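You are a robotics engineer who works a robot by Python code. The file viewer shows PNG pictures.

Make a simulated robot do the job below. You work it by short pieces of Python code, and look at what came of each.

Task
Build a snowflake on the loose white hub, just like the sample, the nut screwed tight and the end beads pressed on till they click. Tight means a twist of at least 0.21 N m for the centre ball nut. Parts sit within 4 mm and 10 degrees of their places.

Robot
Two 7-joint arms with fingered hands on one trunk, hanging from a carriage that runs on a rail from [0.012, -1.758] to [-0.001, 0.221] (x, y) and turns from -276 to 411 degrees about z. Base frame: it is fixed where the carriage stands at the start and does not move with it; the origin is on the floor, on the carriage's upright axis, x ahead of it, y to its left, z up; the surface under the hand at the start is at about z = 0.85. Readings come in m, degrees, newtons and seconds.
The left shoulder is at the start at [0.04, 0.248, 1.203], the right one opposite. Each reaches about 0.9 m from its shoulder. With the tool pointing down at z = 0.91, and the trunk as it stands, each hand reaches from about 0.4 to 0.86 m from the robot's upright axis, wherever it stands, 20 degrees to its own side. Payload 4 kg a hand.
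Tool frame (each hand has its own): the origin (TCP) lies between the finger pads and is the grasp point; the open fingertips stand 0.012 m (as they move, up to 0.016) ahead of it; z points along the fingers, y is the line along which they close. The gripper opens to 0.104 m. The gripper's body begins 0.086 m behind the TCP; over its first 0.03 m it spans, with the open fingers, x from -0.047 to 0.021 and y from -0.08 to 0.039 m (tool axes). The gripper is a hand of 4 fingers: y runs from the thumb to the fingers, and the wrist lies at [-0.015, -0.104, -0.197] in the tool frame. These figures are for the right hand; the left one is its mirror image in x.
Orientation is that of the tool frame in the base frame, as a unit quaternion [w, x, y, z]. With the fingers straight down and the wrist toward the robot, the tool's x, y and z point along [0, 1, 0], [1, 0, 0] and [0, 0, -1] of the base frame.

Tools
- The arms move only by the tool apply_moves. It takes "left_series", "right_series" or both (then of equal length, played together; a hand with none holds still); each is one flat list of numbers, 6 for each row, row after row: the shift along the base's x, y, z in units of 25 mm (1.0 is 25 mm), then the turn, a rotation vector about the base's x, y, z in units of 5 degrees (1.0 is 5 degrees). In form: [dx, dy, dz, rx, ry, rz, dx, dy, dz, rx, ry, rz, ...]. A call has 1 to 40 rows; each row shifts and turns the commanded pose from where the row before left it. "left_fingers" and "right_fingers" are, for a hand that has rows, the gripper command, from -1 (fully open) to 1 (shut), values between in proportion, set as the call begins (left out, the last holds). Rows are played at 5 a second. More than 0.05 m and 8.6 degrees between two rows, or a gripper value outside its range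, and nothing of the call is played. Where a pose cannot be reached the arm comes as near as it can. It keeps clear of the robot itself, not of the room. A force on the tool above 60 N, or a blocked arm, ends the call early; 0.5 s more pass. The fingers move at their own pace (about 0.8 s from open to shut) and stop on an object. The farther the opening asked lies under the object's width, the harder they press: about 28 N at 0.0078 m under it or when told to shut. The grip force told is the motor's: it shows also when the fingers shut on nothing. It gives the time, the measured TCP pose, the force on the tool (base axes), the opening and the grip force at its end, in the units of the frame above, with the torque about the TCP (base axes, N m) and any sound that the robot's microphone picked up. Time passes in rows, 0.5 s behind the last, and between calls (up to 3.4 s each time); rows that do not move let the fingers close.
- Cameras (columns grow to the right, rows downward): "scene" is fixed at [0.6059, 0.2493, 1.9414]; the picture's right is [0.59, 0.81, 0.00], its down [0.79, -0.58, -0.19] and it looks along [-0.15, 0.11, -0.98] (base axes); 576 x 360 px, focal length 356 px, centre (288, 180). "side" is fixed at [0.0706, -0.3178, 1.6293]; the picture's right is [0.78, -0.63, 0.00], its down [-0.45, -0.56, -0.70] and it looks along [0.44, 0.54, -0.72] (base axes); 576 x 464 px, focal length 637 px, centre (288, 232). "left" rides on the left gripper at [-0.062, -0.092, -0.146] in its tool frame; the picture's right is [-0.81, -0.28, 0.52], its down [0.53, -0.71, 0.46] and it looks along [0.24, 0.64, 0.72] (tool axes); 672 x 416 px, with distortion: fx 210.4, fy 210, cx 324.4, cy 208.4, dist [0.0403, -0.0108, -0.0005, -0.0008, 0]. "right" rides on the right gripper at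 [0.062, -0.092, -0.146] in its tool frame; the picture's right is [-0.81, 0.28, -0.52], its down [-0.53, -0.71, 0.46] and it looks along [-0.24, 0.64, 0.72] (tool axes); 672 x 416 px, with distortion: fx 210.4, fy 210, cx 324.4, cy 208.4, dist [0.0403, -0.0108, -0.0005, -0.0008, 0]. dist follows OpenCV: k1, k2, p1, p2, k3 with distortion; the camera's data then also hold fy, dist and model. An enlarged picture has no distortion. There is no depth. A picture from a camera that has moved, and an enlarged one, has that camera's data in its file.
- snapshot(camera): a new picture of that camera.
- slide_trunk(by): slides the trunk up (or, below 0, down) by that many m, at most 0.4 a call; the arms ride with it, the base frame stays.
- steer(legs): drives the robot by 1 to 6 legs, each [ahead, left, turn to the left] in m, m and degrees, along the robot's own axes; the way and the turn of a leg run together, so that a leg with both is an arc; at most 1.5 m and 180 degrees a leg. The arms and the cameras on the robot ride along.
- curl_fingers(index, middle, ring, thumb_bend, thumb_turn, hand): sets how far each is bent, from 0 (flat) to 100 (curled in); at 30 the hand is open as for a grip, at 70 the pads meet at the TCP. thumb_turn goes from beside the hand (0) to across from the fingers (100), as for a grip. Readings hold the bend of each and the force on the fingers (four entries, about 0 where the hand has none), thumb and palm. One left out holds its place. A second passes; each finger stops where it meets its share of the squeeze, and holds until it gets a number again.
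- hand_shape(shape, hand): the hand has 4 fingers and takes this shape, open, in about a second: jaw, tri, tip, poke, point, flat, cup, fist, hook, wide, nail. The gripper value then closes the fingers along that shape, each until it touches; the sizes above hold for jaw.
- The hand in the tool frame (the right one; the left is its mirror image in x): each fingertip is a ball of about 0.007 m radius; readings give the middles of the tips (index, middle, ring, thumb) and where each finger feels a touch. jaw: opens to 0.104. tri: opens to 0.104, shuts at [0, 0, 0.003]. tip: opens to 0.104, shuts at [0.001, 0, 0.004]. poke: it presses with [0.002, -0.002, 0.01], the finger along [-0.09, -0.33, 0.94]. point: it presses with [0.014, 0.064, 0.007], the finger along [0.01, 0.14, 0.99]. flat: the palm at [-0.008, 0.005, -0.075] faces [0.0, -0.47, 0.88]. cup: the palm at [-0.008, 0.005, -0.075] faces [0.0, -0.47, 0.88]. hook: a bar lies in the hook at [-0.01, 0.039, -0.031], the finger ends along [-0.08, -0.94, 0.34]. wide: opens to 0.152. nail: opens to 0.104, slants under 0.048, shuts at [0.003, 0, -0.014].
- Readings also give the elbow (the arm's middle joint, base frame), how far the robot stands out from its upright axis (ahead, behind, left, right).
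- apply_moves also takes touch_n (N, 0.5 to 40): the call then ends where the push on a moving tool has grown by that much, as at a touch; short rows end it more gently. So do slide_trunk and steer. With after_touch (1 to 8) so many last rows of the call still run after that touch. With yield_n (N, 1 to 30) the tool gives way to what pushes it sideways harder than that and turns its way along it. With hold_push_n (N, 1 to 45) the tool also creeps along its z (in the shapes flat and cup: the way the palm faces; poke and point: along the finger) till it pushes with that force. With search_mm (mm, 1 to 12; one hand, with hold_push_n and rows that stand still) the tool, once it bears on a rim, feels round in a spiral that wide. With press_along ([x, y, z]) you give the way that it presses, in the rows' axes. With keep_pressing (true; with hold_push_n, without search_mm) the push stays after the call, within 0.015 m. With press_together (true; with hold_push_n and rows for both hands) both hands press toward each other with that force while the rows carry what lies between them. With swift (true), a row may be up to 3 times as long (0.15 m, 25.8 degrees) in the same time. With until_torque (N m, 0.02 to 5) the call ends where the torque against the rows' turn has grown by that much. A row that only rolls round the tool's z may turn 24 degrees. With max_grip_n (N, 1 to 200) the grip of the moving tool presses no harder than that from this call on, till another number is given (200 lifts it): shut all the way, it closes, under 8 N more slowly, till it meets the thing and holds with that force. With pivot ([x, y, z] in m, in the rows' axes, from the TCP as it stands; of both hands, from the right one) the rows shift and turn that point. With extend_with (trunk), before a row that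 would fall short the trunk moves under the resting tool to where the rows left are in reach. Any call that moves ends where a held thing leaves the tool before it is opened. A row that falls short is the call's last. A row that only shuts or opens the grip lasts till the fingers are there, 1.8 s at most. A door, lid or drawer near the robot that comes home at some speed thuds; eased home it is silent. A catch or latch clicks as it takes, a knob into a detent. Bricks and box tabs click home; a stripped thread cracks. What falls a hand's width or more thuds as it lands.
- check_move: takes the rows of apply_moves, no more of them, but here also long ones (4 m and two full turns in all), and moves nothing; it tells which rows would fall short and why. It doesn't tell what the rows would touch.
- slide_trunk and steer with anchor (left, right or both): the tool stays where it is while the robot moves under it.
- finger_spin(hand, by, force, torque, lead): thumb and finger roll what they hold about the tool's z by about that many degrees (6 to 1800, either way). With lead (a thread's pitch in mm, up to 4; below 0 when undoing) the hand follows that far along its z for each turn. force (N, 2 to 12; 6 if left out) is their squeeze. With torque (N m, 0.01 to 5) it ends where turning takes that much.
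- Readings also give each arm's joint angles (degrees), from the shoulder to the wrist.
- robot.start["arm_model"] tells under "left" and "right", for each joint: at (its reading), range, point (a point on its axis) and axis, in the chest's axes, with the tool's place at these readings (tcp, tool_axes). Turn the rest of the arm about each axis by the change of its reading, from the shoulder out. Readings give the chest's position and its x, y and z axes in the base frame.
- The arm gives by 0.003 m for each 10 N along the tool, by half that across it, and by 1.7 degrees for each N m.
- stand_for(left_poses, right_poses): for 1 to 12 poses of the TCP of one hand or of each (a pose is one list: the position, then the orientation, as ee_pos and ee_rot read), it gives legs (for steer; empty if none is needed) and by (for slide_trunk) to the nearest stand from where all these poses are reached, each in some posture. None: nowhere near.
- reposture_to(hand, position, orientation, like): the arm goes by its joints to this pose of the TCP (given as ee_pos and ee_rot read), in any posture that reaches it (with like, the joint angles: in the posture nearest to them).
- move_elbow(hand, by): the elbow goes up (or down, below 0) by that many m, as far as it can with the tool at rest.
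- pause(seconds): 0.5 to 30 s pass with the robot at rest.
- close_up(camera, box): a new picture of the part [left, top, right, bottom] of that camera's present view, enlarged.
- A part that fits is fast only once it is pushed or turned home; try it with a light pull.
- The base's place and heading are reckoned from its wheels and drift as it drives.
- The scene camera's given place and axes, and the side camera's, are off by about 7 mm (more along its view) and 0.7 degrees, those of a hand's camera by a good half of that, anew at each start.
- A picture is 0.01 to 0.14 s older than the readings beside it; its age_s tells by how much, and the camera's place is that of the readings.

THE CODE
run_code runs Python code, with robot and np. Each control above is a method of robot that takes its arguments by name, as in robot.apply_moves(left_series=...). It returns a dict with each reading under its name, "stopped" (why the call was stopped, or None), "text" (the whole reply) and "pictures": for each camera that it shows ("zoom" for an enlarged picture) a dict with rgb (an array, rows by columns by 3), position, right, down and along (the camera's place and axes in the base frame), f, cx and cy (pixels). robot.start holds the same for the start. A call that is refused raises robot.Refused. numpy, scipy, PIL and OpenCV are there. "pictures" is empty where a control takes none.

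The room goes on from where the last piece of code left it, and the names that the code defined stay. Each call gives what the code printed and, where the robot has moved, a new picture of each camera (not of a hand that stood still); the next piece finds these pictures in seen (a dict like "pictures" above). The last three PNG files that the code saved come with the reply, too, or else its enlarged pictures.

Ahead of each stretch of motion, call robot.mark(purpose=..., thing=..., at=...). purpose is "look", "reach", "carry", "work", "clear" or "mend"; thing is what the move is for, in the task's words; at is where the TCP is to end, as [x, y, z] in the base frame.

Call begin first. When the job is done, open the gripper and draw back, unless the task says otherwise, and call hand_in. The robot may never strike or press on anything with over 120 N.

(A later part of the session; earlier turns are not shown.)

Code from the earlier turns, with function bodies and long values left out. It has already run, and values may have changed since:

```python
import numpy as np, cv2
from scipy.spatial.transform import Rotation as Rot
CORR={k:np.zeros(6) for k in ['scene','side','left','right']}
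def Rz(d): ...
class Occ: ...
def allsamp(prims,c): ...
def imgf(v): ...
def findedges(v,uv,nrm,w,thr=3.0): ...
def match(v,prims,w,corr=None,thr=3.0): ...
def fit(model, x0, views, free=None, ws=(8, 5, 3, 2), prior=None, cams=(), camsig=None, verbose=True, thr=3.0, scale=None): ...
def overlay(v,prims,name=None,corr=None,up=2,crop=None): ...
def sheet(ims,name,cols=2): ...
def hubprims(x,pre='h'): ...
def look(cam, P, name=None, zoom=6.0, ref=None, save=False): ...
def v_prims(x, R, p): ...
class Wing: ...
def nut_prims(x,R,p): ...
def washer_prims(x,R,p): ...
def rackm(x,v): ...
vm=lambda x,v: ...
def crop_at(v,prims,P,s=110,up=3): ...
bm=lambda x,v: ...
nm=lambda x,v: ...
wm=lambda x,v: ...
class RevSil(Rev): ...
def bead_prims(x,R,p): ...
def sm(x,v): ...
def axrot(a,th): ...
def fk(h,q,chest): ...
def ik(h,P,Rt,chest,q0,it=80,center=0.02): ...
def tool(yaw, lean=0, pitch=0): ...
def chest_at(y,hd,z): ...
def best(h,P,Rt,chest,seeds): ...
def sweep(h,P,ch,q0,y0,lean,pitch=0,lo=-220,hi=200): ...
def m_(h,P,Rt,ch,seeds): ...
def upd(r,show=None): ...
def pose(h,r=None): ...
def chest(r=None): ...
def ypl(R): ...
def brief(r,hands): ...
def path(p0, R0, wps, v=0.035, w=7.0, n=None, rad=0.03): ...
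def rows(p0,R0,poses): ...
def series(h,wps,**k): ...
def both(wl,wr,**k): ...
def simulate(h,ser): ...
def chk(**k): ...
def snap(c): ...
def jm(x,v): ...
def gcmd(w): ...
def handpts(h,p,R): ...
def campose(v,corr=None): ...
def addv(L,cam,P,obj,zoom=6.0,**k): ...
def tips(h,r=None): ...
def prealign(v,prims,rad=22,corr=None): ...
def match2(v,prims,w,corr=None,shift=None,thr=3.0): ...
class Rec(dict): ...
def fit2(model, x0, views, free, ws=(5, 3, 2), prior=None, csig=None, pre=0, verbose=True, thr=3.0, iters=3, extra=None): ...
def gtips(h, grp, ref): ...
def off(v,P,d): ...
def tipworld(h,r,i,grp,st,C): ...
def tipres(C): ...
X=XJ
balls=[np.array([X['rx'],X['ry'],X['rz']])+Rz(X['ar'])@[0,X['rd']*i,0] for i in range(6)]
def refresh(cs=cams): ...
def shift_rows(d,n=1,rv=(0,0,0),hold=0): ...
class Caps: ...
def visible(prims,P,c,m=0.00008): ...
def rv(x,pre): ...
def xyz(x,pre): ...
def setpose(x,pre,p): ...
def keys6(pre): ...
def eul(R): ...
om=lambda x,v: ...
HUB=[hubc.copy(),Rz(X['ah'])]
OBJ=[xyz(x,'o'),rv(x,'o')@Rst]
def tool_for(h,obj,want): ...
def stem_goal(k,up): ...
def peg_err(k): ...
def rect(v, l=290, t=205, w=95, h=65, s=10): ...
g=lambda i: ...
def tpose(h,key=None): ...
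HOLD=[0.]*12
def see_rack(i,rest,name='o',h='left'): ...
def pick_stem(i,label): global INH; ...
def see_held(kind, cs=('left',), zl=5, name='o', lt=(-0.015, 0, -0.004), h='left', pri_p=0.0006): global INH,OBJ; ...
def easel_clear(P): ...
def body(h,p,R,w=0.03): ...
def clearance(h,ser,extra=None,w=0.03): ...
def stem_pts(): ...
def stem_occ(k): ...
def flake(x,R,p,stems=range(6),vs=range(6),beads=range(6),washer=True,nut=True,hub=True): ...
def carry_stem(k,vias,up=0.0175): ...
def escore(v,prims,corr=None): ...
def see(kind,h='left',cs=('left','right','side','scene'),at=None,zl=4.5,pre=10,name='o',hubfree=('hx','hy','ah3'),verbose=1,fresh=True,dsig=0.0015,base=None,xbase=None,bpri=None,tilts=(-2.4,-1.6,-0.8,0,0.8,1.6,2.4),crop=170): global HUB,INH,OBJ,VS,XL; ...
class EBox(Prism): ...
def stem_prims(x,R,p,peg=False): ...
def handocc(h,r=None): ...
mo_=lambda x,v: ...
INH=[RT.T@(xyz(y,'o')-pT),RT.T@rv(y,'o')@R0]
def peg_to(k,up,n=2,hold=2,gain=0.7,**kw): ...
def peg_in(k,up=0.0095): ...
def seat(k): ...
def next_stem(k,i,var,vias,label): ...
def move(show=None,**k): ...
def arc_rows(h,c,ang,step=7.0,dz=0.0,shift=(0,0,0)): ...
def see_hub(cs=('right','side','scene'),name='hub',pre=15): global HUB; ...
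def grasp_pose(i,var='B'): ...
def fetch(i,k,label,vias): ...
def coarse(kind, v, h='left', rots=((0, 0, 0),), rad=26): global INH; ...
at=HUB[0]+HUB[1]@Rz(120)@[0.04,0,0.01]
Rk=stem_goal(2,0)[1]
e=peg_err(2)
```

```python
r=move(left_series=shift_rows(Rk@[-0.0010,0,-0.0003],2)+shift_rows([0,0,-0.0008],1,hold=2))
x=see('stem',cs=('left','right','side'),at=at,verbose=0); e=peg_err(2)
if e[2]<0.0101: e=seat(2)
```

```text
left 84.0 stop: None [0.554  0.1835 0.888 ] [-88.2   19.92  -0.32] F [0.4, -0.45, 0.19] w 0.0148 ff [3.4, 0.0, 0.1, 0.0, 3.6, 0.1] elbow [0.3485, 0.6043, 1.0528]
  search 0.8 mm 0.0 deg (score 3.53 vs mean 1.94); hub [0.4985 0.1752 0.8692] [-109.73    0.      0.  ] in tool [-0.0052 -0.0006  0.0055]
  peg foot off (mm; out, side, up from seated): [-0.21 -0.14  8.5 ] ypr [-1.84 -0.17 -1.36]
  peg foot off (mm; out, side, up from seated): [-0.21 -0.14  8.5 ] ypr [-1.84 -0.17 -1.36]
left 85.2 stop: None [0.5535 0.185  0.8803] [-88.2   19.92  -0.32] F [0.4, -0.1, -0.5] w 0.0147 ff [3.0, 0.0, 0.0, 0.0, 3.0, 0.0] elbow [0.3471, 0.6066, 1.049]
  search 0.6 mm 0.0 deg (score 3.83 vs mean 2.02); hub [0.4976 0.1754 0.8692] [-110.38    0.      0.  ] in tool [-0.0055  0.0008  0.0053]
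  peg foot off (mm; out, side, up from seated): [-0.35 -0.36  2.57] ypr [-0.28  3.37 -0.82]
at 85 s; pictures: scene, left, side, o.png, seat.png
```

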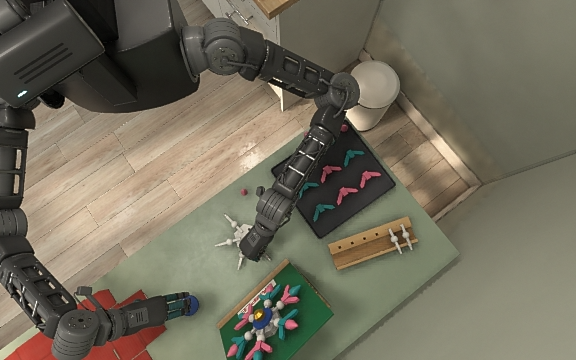

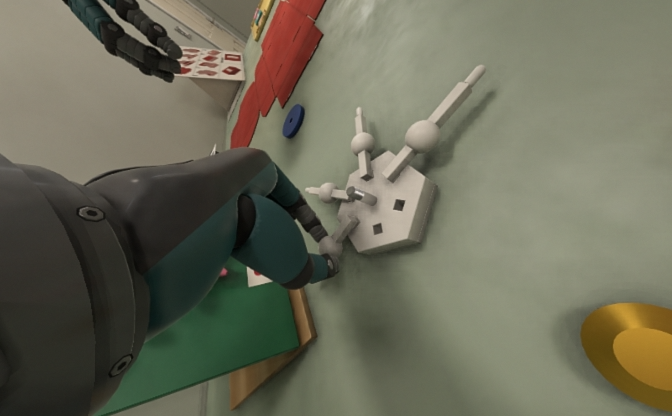

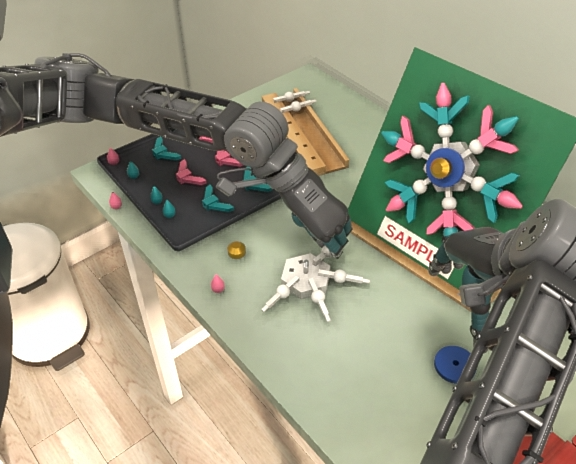

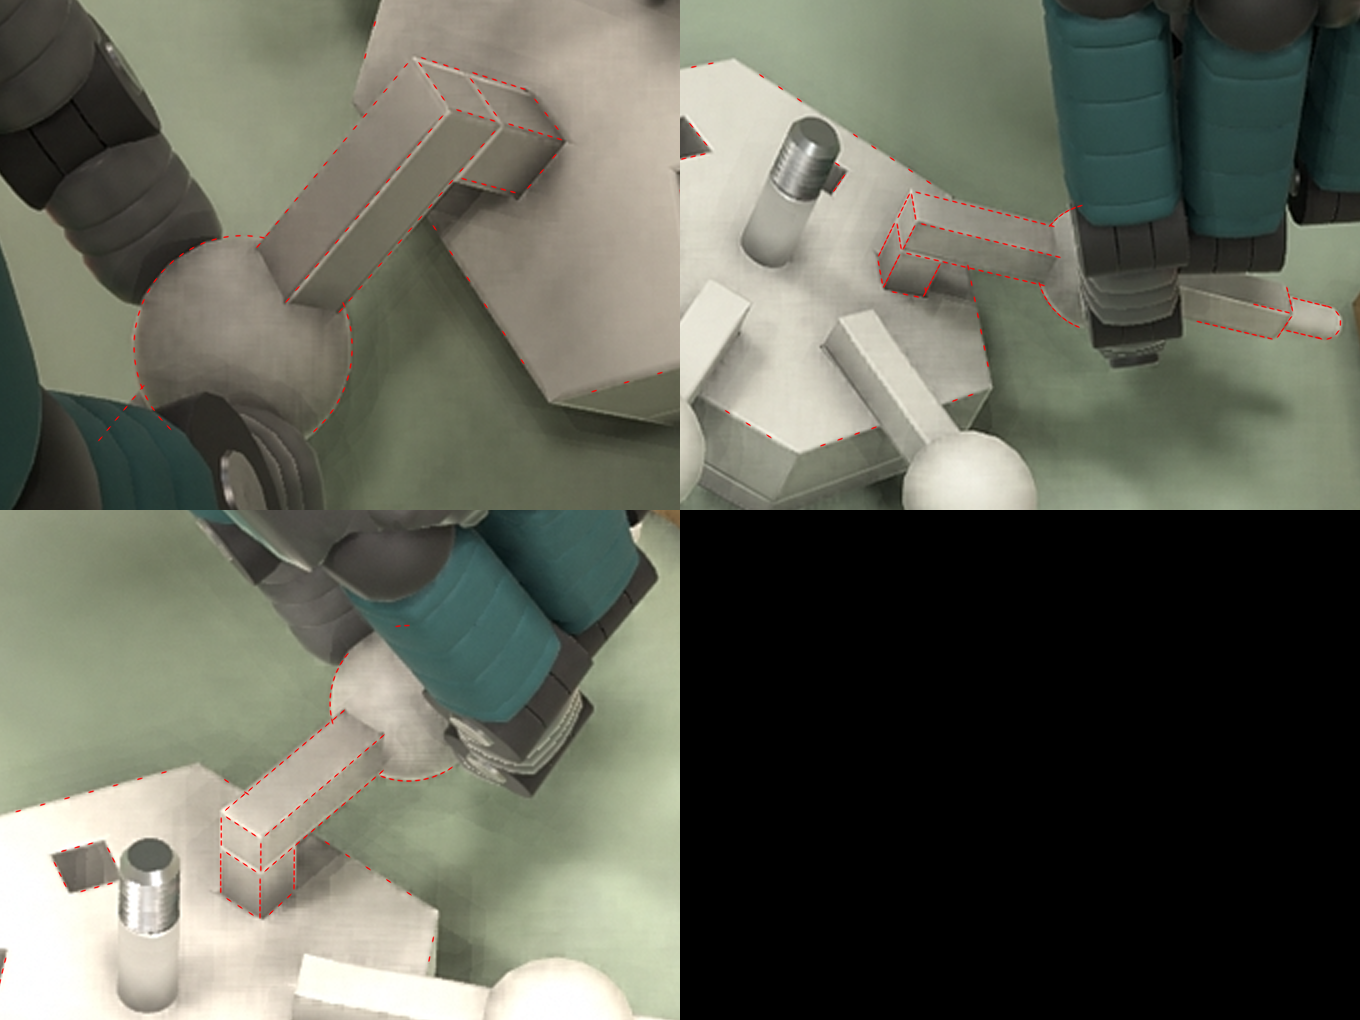

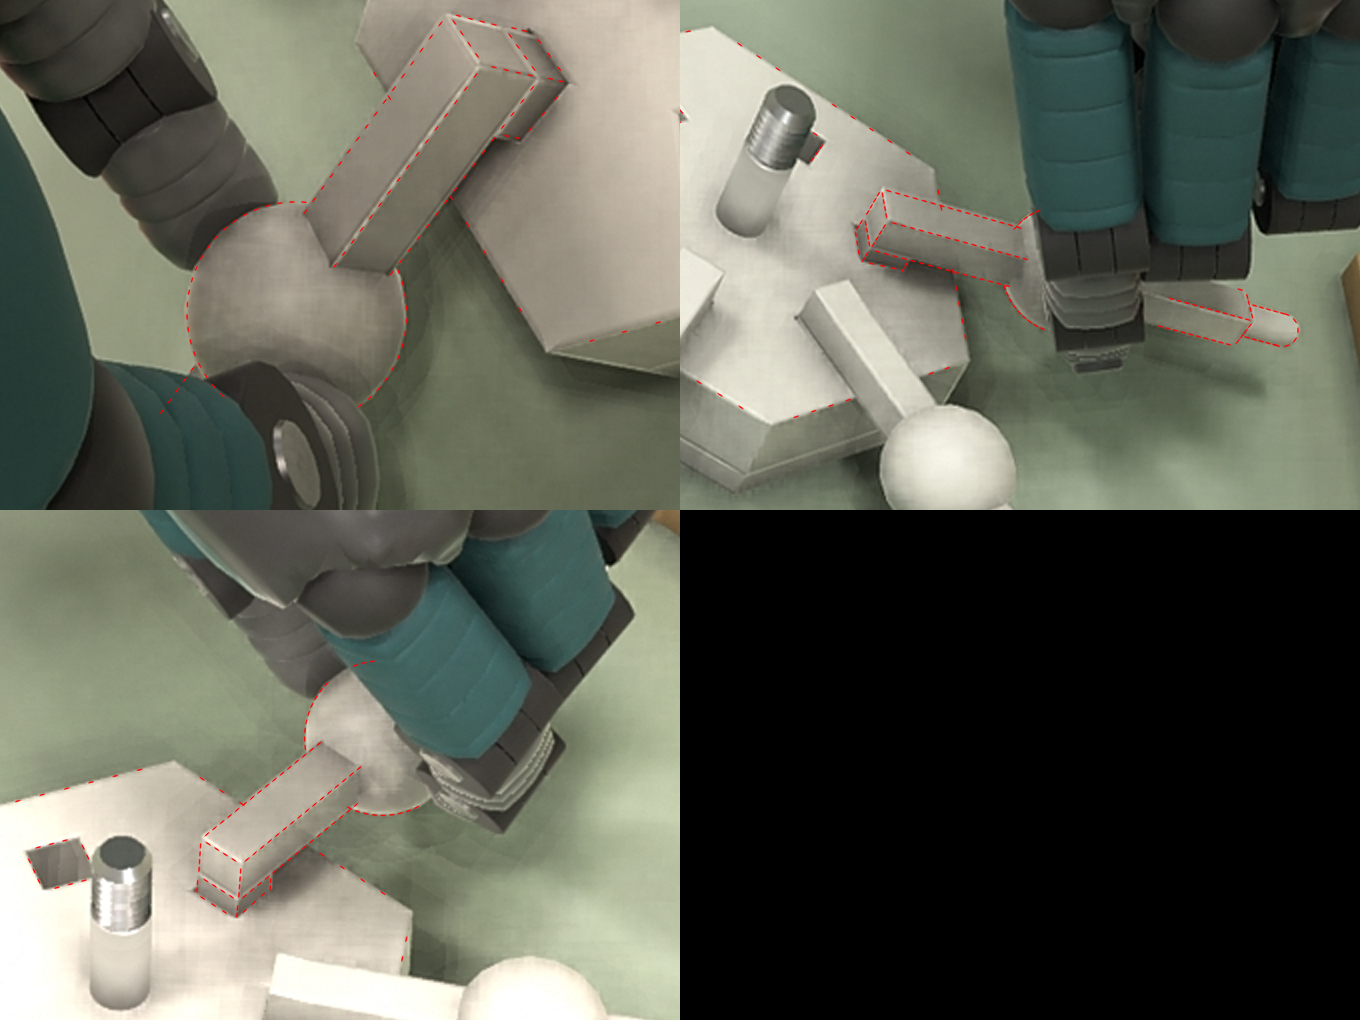

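```python
Rk=stem_goal(2,0)[1]; rvv=Rk@[0,-5.0,0]; p=pose('left')[0]; G=Rot.from_rotvec(np.radians(rvv)).as_matrix()
d=G@(p-OBJ[0])-(p-OBJ[0])+Rk@[0.0008,0,-0.0005]
r=move(left_series=shift_rows(d,3,rvv,hold=1),max_grip_n=6,touch_n=2.5)
x=see('stem',cs=('left','right','side'),at=at,verbose=0); e=peg_err(2)
```

```text
left 86.2 stop: None [0.5533 0.185  0.8802] [-88.38  24.6    0.12] F [-1.2, 0.6, 0.7] w 0.0155 ff [5.6, 0.0, 0.0, 0.1, 5.4, 0.1] elbow [0.3437, 0.6123, 1.0474]
  search 0.0 mm 0.8 deg (score 3.51 vs mean 2.01); hub [0.4979 0.1758 0.8692] [-110.92    0.      0.  ] in tool [-0.005   0.0003  0.0054]
  peg foot off (mm; out, side, up from seated): [ 0.17 -0.25  0.23] ypr [ 0.12 -0.97 -0.83]
at 86 s; pictures: scene, left, side, o.png
```

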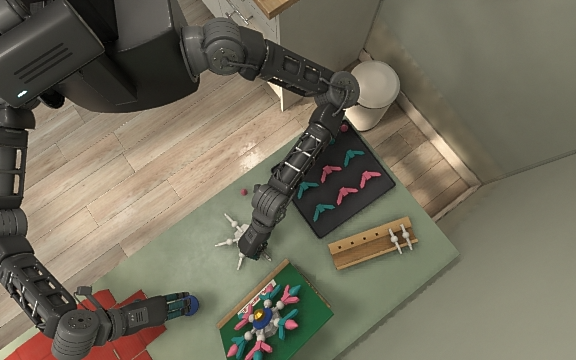

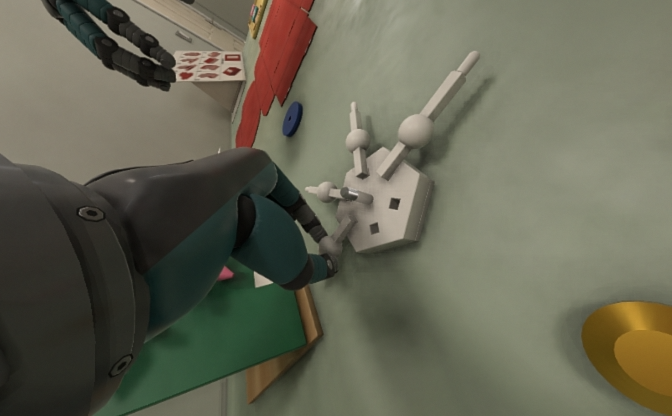

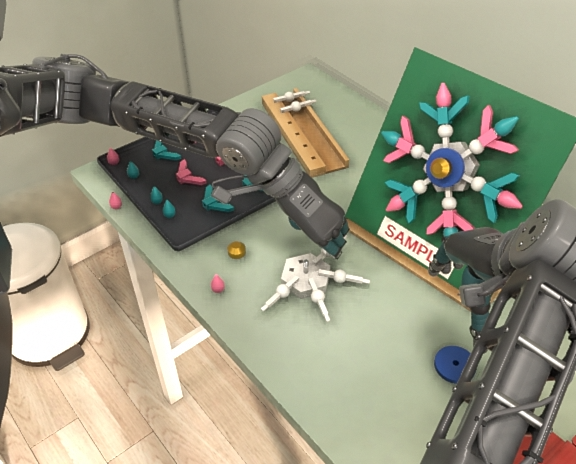

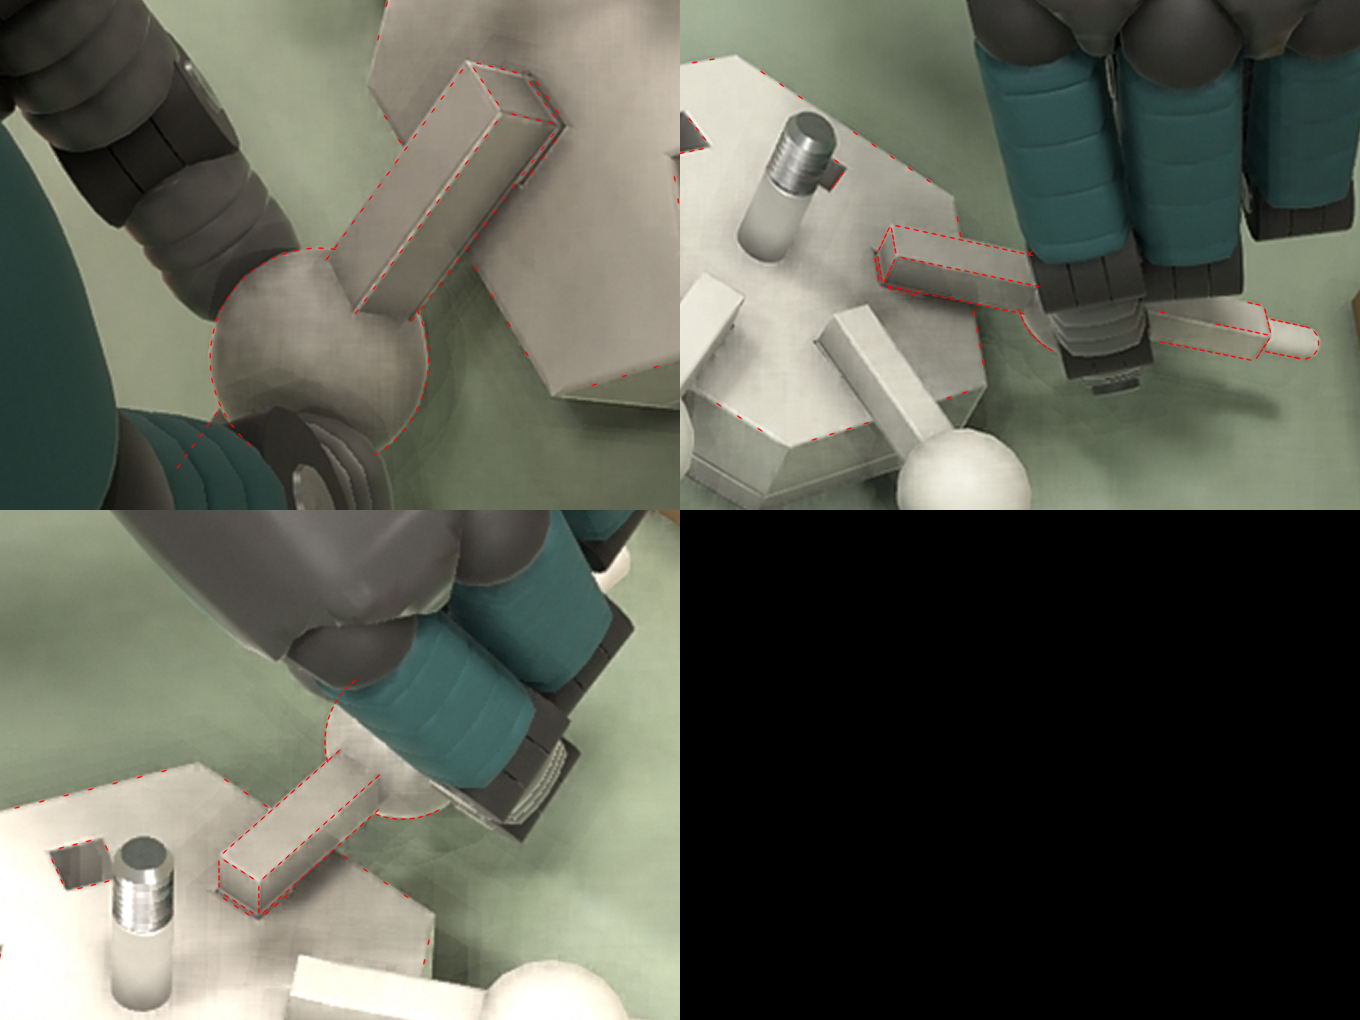

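```python
BALL_T=np.array([-0.0007,0.0002,0.0045])
def pick_stem(i,label):
    global INH
    p,R=tpose('left'); d=balls[i]-(p+R@BALL_T)
    robot.mark(purpose='reach',thing=label,at=[float(a) for a in p+d])
    r=move(left_series=shift_rows(d*[0.8,0.8,0.25])+shift_rows([0,0,d[2]*0.7],3)+HOLD,touch_n=4)
    if r['stopped']: return False
    for it in range(2):
        see_rack(i,range(i,6),name=None)
        p,R=tpose('left'); e=R.T@(balls[i]-p)-BALL_T
        if np.hypot(e[0],e[2])<0.0009: break
        r=move(left_series=shift_rows(R@(e*[0.85,0.5,0.85]),1,hold=1))
    r=move(left_series=[0.]*6,left_fingers=1,max_grip_n=8)
    print('  touch',r.get('left_touch'))
    INH=[BALL_T.copy(),R.T@Rz(X['ar'])]
    return r['left_width']>0.012 and r['left_finger forces'][0]>3
def fetch(i,k,label,vias):
    if not pick_stem(i,label): return False
    robot.mark(purpose='carry',thing=label.replace(' in the rack',''),at=[float(a) for a in stem_goal(k,0)[0]])
    r=move(left_series=shift_rows([0,0,0.006])+shift_rows([0,0,0.024],2,hold=1))
    see_held('stem',name=None,pri_p=0.0004)
    ser,ok=carry_stem(k,vias,up=0.0185)
    if ok:
        r=move(left_series=ser); at=HUB[0]+HUB[1]@Rz(60*k)@[0.04,0,0.01]
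        refresh(['left']); v=look('left',at,zoom=4.5); CORR.pop('tleft',None); coarse('stem',v,rots=[(a,0,0) for a in (-3,0,3)])
        x=see('stem',cs=('left','right','side'),at=at); peg_err(k)
    return ok
if next_stem(2,4,'B',[([0.565,0.28,0.94],None),([0.66,0.44,0.94],tool(-100,20))],'fifth white stem in the rack'):
    see_hub(name=None)
    fetch(4,3,'fifth white stem in the rack',[([0.65,0.44,0.945],tool(-75,20))])
```

```text
sim left n 20 maxerr 0.0000 minmargin 18 elbow [0.399  0.5798 1.1099] min elbow z 1.052 q [  53.   58.  -32.   37.  100.  -88. -121.]
 easel clearance min 0.058 (row 0 of 20); hand body above table 0.056
 check: every row is in reach
left fingertips at the last pose, as now bent (base frame): [[0.762, 0.511, 0.894], [0.755, 0.529, 0.954], [0.768, 0.527, 0.967], [0.771, 0.538, 0.896]]
left 91.8 stop: None [0.7656 0.5236 0.8967] [-107.44   20.14    0.18] F [-0.23, 0.41, -0.04] w 0.0275 ff [0.0, 0.0, 0.0, 0.1, 0.1, 0.1] elbow [0.3974, 0.5817, 1.1077]
 views: le:249/0.63
  
   tleft [ 1.14  0.04 -0.57 -9.46  2.84  0.72] [0.31 0.27 0.32 1.92 1.8  1.03]
  true tool [0.7665 0.5226 0.8971] [-107.2    20.14   -0.43] ball in tool [-0.0082 -0.0013  0.021 ]
 views: ri:60/0.09 si:68/0.15 sc:70/0.06
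  hx=498.34(0.15), hy=175.84(0.15), ah3=-0.18(0.13)
  hub [0.4983 0.1758 0.8692] [-111.1    0.     0. ]
left 93.2 stop: None [0.7655 0.526  0.8794] [-107.44   20.14    0.18] F [0.0, 0.4, -0.27] w 0.0275 ff [0.1, 0.0, 0.0, 0.0, 0.1, 0.0] elbow [0.3955, 0.5774, 1.1015]
 views: le:200/0.75
  
   tleft [ 1.23 -0.34  0.21 -9.96 -2.43 -5.53] [0.31 0.22 0.32 1.91 1.97 1.27]
  true tool [0.7663 0.5241 0.881 ] [-107.58   20.44   -0.36] ball in tool [-0.0021  0.0002  0.0062]
left 93.7 stop: None [0.7645 0.5253 0.8777] [-107.44   20.14    0.18] F [-0.4, 0.4, -0.8] w 0.0275 ff [0.1, 0.0, 0.0, 0.1, 0.0, 0.0] elbow [0.3955, 0.5774, 1.1015]
 views: le:206/0.7
  
   tleft [ 1.13  0.23 -1.16 -6.23 -2.81 -8.75] [0.31 0.22 0.31 1.89 1.94 1.23]
  true tool [0.7649 0.5241 0.8775] [-107.84   20.4    -0.13] ball in tool [ 0.0004 -0.0001  0.0034]
left 94.3 stop: None [0.7651 0.5262 0.8777] [-107.55   20.26    0.1 ] F [-0.1, -0.3, -1.0] w 0.0275 ff [0.0, 0.0, 0.1, 0.0, 0.0, 0.0] elbow [0.403, 0.5762, 1.1025]
left 95.6 stop: None [0.7651 0.5257 0.8778] [-107.55   20.26    0.1 ] F [-0.03, -0.42, 0.33] w 0.0175 ff [6.8, 0.1, 0.0, 0.0, 6.3, 0.0] elbow [0.403, 0.5762, 1.1025]
  touch [[-0.0012, 0.0087, 0.0049], None, None, [0.0002, -0.0116, 0.0035]]
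left 96.9 stop: None [0.7652 0.5263 0.91  ] [-107.44   20.14    0.18] F [-0.2, -0.8, 0.1] w 0.0167 ff [6.4, 0.1, 0.0, 0.0, 6.6, 0.0] elbow [0.3978, 0.5849, 1.115]
 views: le:127/0.28
  ox=765.93(0.10), oy=526.86(0.19), oz=905.50(0.19), ao1=1.44(0.29), ao2=-1.12(0.23), ao3=2.60(0.20)
  held: in tool [-0.0011 -0.0007  0.0044] ypr [-14.26  -0.43   1.99]
 sim left n 19 maxerr 0.0000 minmargin 4 elbow [0.4358 0.4965 1.3013] min elbow z 1.112 q [-61. 137.  37. 131.  41. -71.  96.]
 easel clearance min 0.080 (row 12 of 19); hand body above table 0.062
 check: every row is in reach
left fingertips at the last pose, as now bent (base frame): [[0.531, 0.219, 0.893], [0.51, 0.215, 0.955], [0.512, 0.228, 0.966], [0.503, 0.232, 0.893]]
left 100.8 stop: None [0.5184 0.2241 0.8965] [-23.9   19.76  -1.75] F [0.22, -0.5, 0.01] w 0.0167 ff [6.0, 0.1, 0.0, 0.0, 6.2, 0.1] elbow [0.3355, 0.5584, 0.9897]
  coarse [3.74 3.72 3.85] [-0.0015 -0.0016  0.0053] [68.9   0.25 -0.58]
 views: le:166/0.33 ri:214/0.25 si:199/0.28
  ox=517.20(0.21), oy=225.38(0.22), oz=891.74(0.14), ao1=0.28(0.16), ao2=-0.65(0.22), ao3=0.09(0.08), odep=0.15(0.55), hx=498.34(0.20), hy=175.79(0.21), ah3=0.13(0.13)
  search -0.6 mm 0.8 deg (score 3.58 vs mean 2.10); hub [0.4983 0.1758 0.8692] [-110.97    0.      0.  ] in tool [-0.0017 -0.0019  0.0048]
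  peg foot off (mm; out, side, up from seated): [-0.27 -0.07 18.85] ypr [-0.1  -0.32 -1.08]
at 101 s; pictures: scene, left, side, o.png
```

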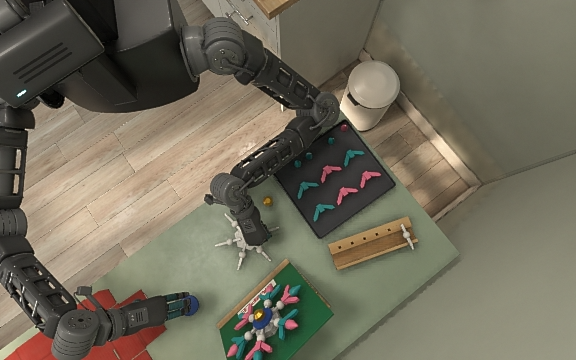

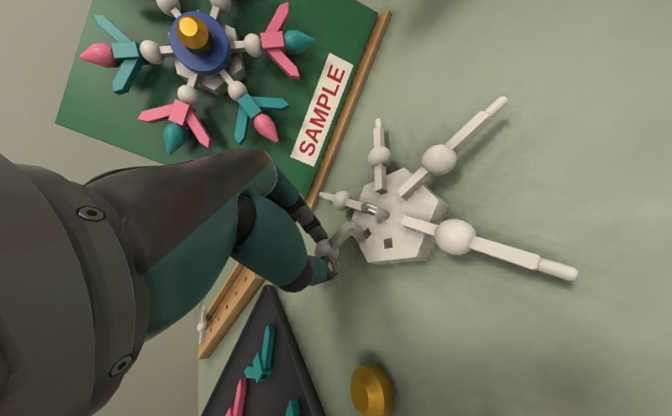

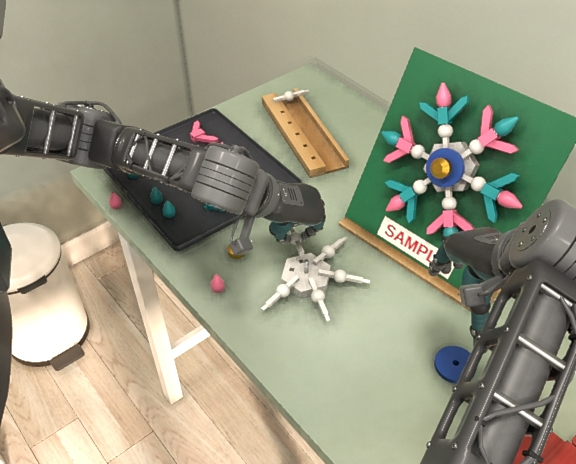

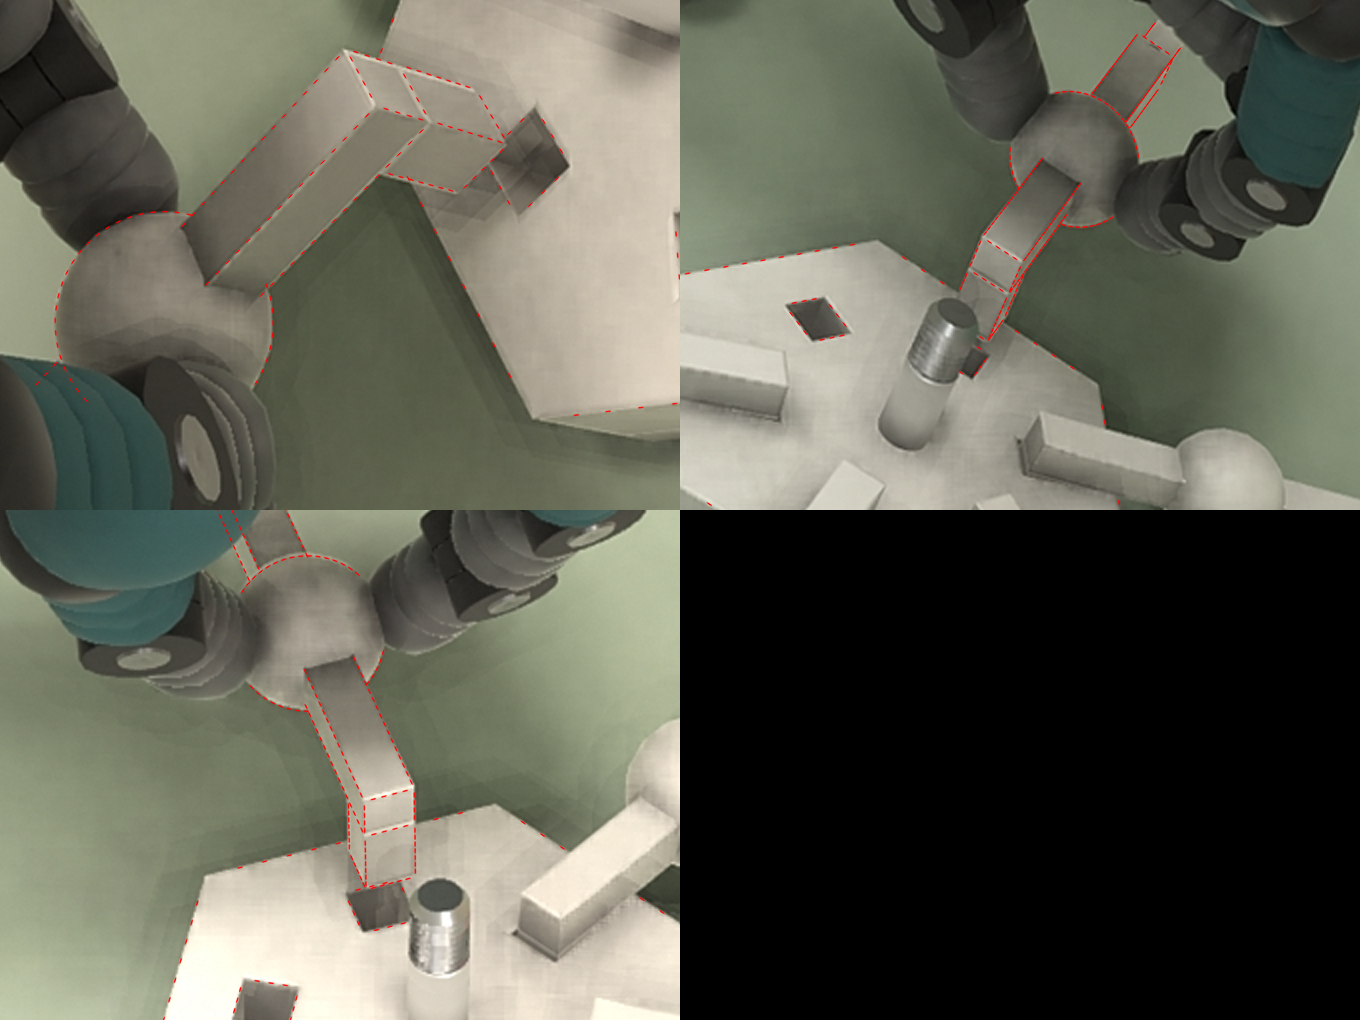

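```python
at=HUB[0]+HUB[1]@Rz(180)@[0.04,0,0.01]; Rk=stem_goal(3,0)[1]
r=move(left_series=shift_rows(Rk@[0.0003,0,-0.006],2)+shift_rows([0,0,-0.003],2,hold=2),touch_n=2.5)
x=see('stem',cs=('left','right','side'),at=at,verbose=0); e=peg_err(3)
if e[2]<0.0101: e=seat(3)
```

```text
left 102.2 stop: None [0.5179 0.2243 0.8877] [-23.9   19.76  -1.75] F [-0.05, 0.25, 0.13] w 0.0167 ff [5.9, 0.0, 0.0, 0.0, 6.1, 0.1] elbow [0.3326, 0.5594, 0.987]
  search -0.2 mm 0.8 deg (score 3.49 vs mean 2.18); hub [0.4983 0.1758 0.8692] [-111.04    0.      0.  ] in tool [-0.0003 -0.0018  0.0045]
  peg foot off (mm; out, side, up from seated): [-0.2   0.02 10.72] ypr [-0.1  -0.25 -0.93]
at 102 s; pictures: scene, left, side, o.png
```

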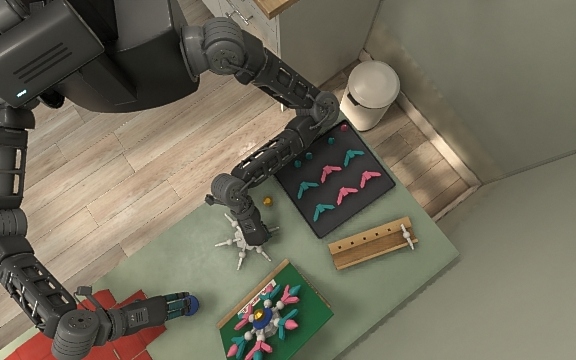

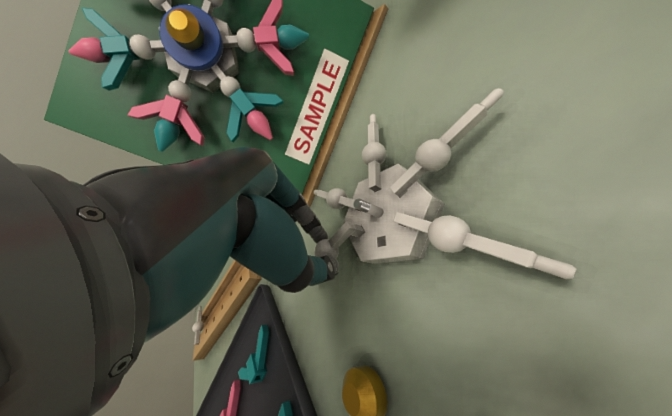

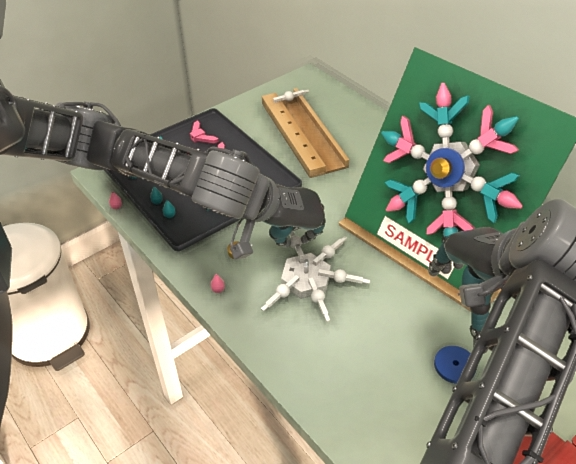

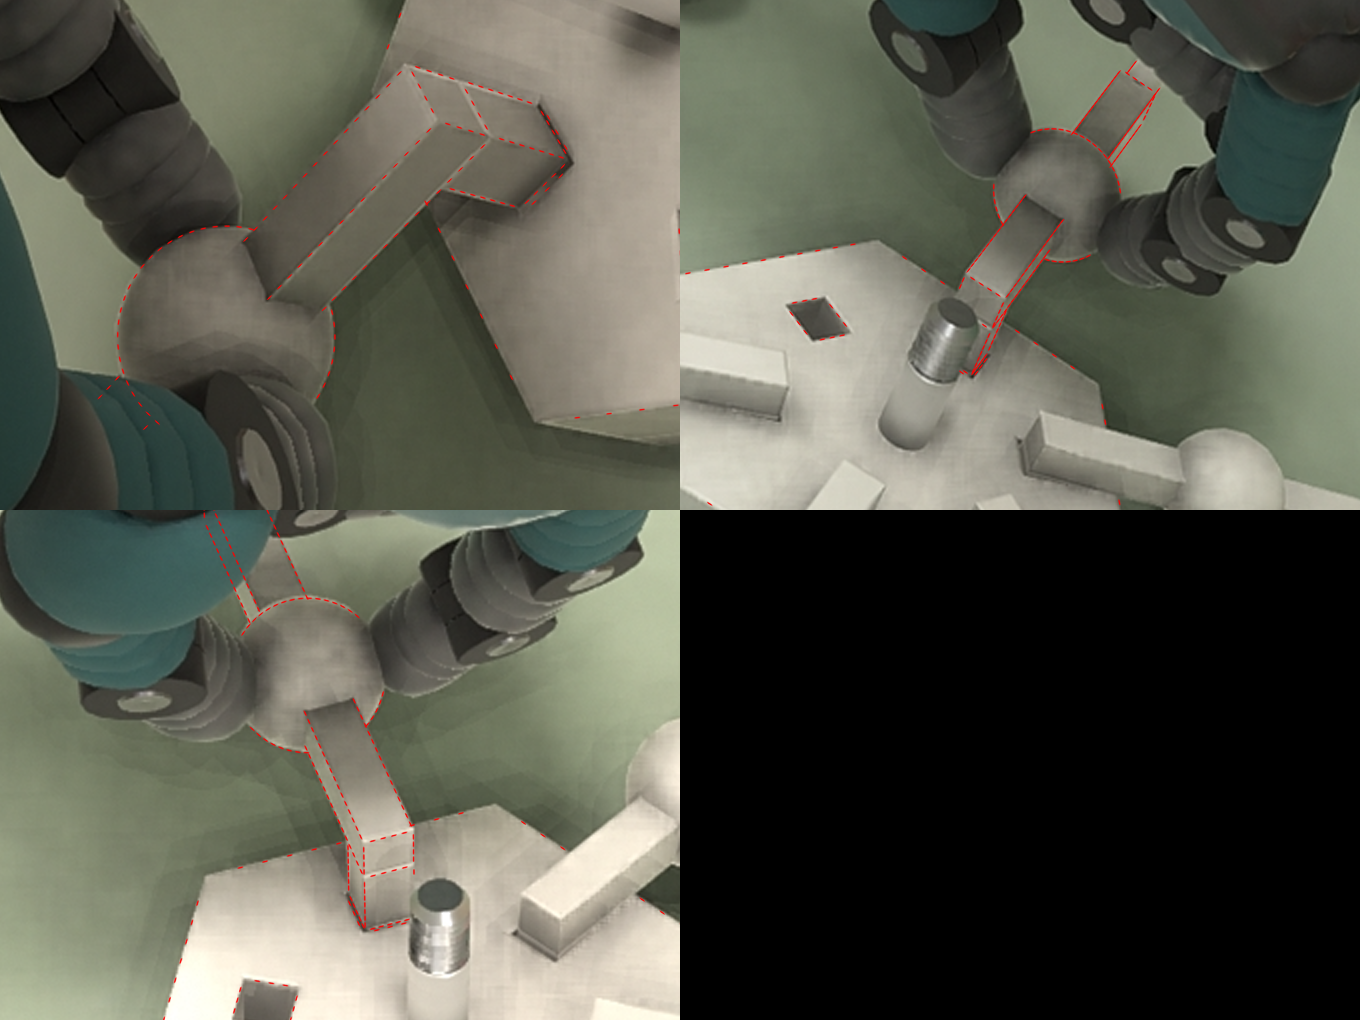

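```python
r=move(left_series=shift_rows([0,0,-0.003],2,hold=1),touch_n=2.5)
x=see('stem',cs=('left','right','side'),at=at,verbose=0,name=None); e=peg_err(3)
if e[2]<0.0095: e=seat(3)
```

```text
left 103.1 stop: None [0.5171 0.2248 0.8834] [-23.9   19.76  -1.75] F [0.4, -0.5, -0.6] w 0.0168 ff [6.0, 0.1, 0.0, 0.1, 6.2, 0.0] elbow [0.3331, 0.5601, 0.9878]
  search -1.0 mm 0.0 deg (score 3.48 vs mean 2.09); hub [0.4983 0.1758 0.8692] [-110.96    0.      0.  ] in tool [-0.0012 -0.0008  0.0028]
  peg foot off (mm; out, side, up from seated): [-0.23  0.37  7.22] ypr [ 0.22  0.18 -0.78]
  peg foot off (mm; out, side, up from seated): [-0.23  0.37  7.22] ypr [ 0.22  0.18 -0.78]
left 104.4 stop: None [0.5171 0.2241 0.8767] [-23.9   19.76  -1.75] F [-0.7, 0.2, -0.2] w 0.0168 ff [6.1, 0.0, 0.1, 0.1, 6.2, 0.0] elbow [0.3301, 0.5581, 0.9844]
  search 0.4 mm 0.0 deg (score 3.41 vs mean 2.20); hub [0.498  0.1751 0.8692] [-110.85    0.      0.  ] in tool [-0.0018 -0.0018  0.0039]
  peg foot off (mm; out, side, up from seated): [-0.21 -0.16  0.19] ypr [-0.06  0.61 -1.88]
at 104 s; pictures: scene, left, side, seat.png
```

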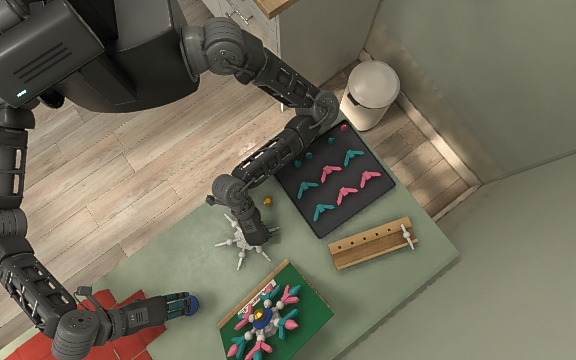

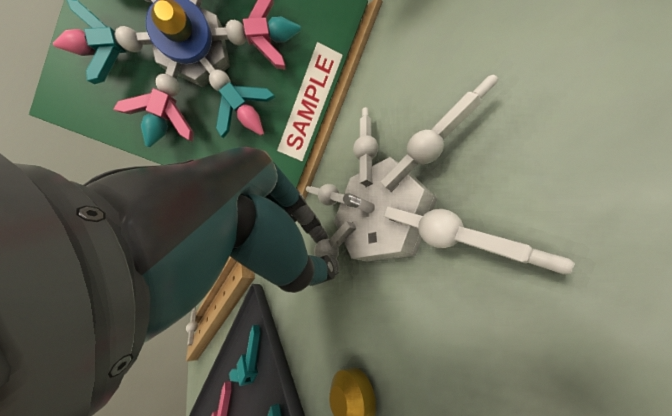

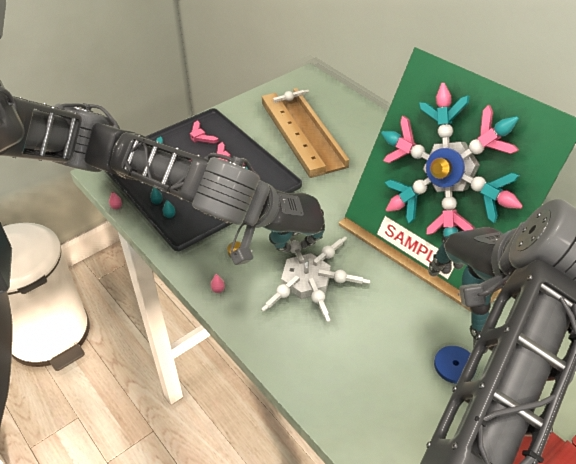

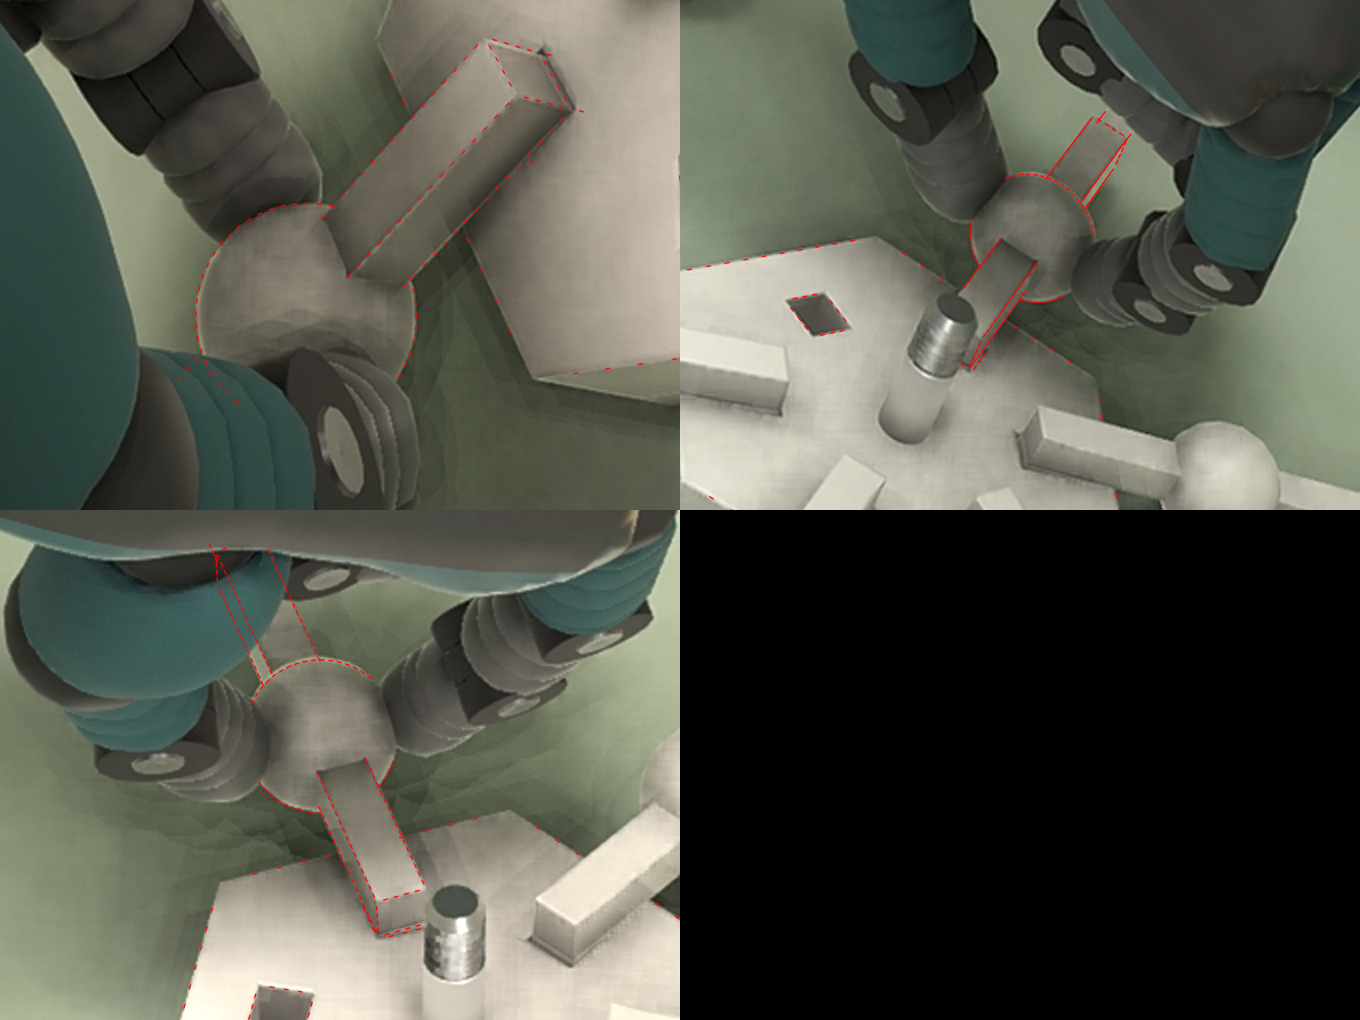

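```python
sh=np.array([-0.011,-0.022,0])
ser=arc_rows('left',HUB[0],-72,dz=0.0005,shift=sh)+[0.]*6
clearance('left',ser); c=chk(left_series=ser)
if 'short' not in c['text']:
    robot.mark(purpose='work',thing='white hub (turn its last hole toward the hand)',at=[float(a) for a in HUB[0]+sh+Rz(-3)@[0.053,0,0.008]])
    r=move(left_series=ser,max_grip_n=10)
    HUB=[HUB[0]+sh+[0,-0.003,0],Rz(-67)@HUB[1]]
    if next_stem(3,5,'B',[([0.555,0.26,0.94],None),([0.67,0.47,0.94],tool(-100,24))],'last white stem in the rack'): see_hub(pre=24)
```

```text
easel clearance min 0.062 (row 7 of 13); hand body above table 0.043
 check: every row is in reach
left fingertips at the last pose, as now bent (base frame): [[0.54, 0.137, 0.874], [0.529, 0.155, 0.936], [0.542, 0.156, 0.948], [0.543, 0.166, 0.875]]
left 107.2 stop: None [0.5411 0.1479 0.8782] [-95.62  19.91  -1.81] F [0.5, 0.5, 1.2] w 0.015 ff [8.1, 0.0, 0.1, 0.0, 8.9, 0.0] elbow [0.3618, 0.5885, 1.0483]
 sim left n 23 maxerr 0.0000 minmargin 22 elbow [0.404  0.5799 1.1215] min elbow z 1.052 q [  57.   58.  -36.   28.  105.  -87. -132.]
 easel clearance min 0.071 (row 0 of 23); hand body above table 0.056
 check: every row is in reach
left fingertips at the last pose, as now bent (base frame): [[0.774, 0.551, 0.895], [0.76, 0.572, 0.955], [0.772, 0.571, 0.969], [0.782, 0.579, 0.897]]
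left 113.2 stop: None [0.7762 0.5645 0.8968] [-107.45   25.72   -0.03] F [0.14, 0.43, -0.27] w 0.0245 ff [0.0, 0.1, 0.1, 0.0, 0.1, 0.0] elbow [0.4048, 0.575, 1.1227]
 views: le:102/0.94
  
   tleft [ 0.06 -0.59 -0.01 -3.17 -4.35 -8.08] [0.41 0.44 0.47 2.44 2.35 2.23]
  true tool [0.7757 0.5629 0.8976] [-107.87   26.01   -0.14] ball in tool [-0.0076  0.0001  0.022 ]
 views: ri:56/0.14 si:47/0.14 sc:63/0.09
  hx=489.11(0.15), hy=150.15(0.15), ah3=-1.40(0.14)
  hub [0.4891 0.1502 0.8692] [-179.24    0.      0.  ]
at 113 s; pictures: scene, left, side, o.png, hub.png
```

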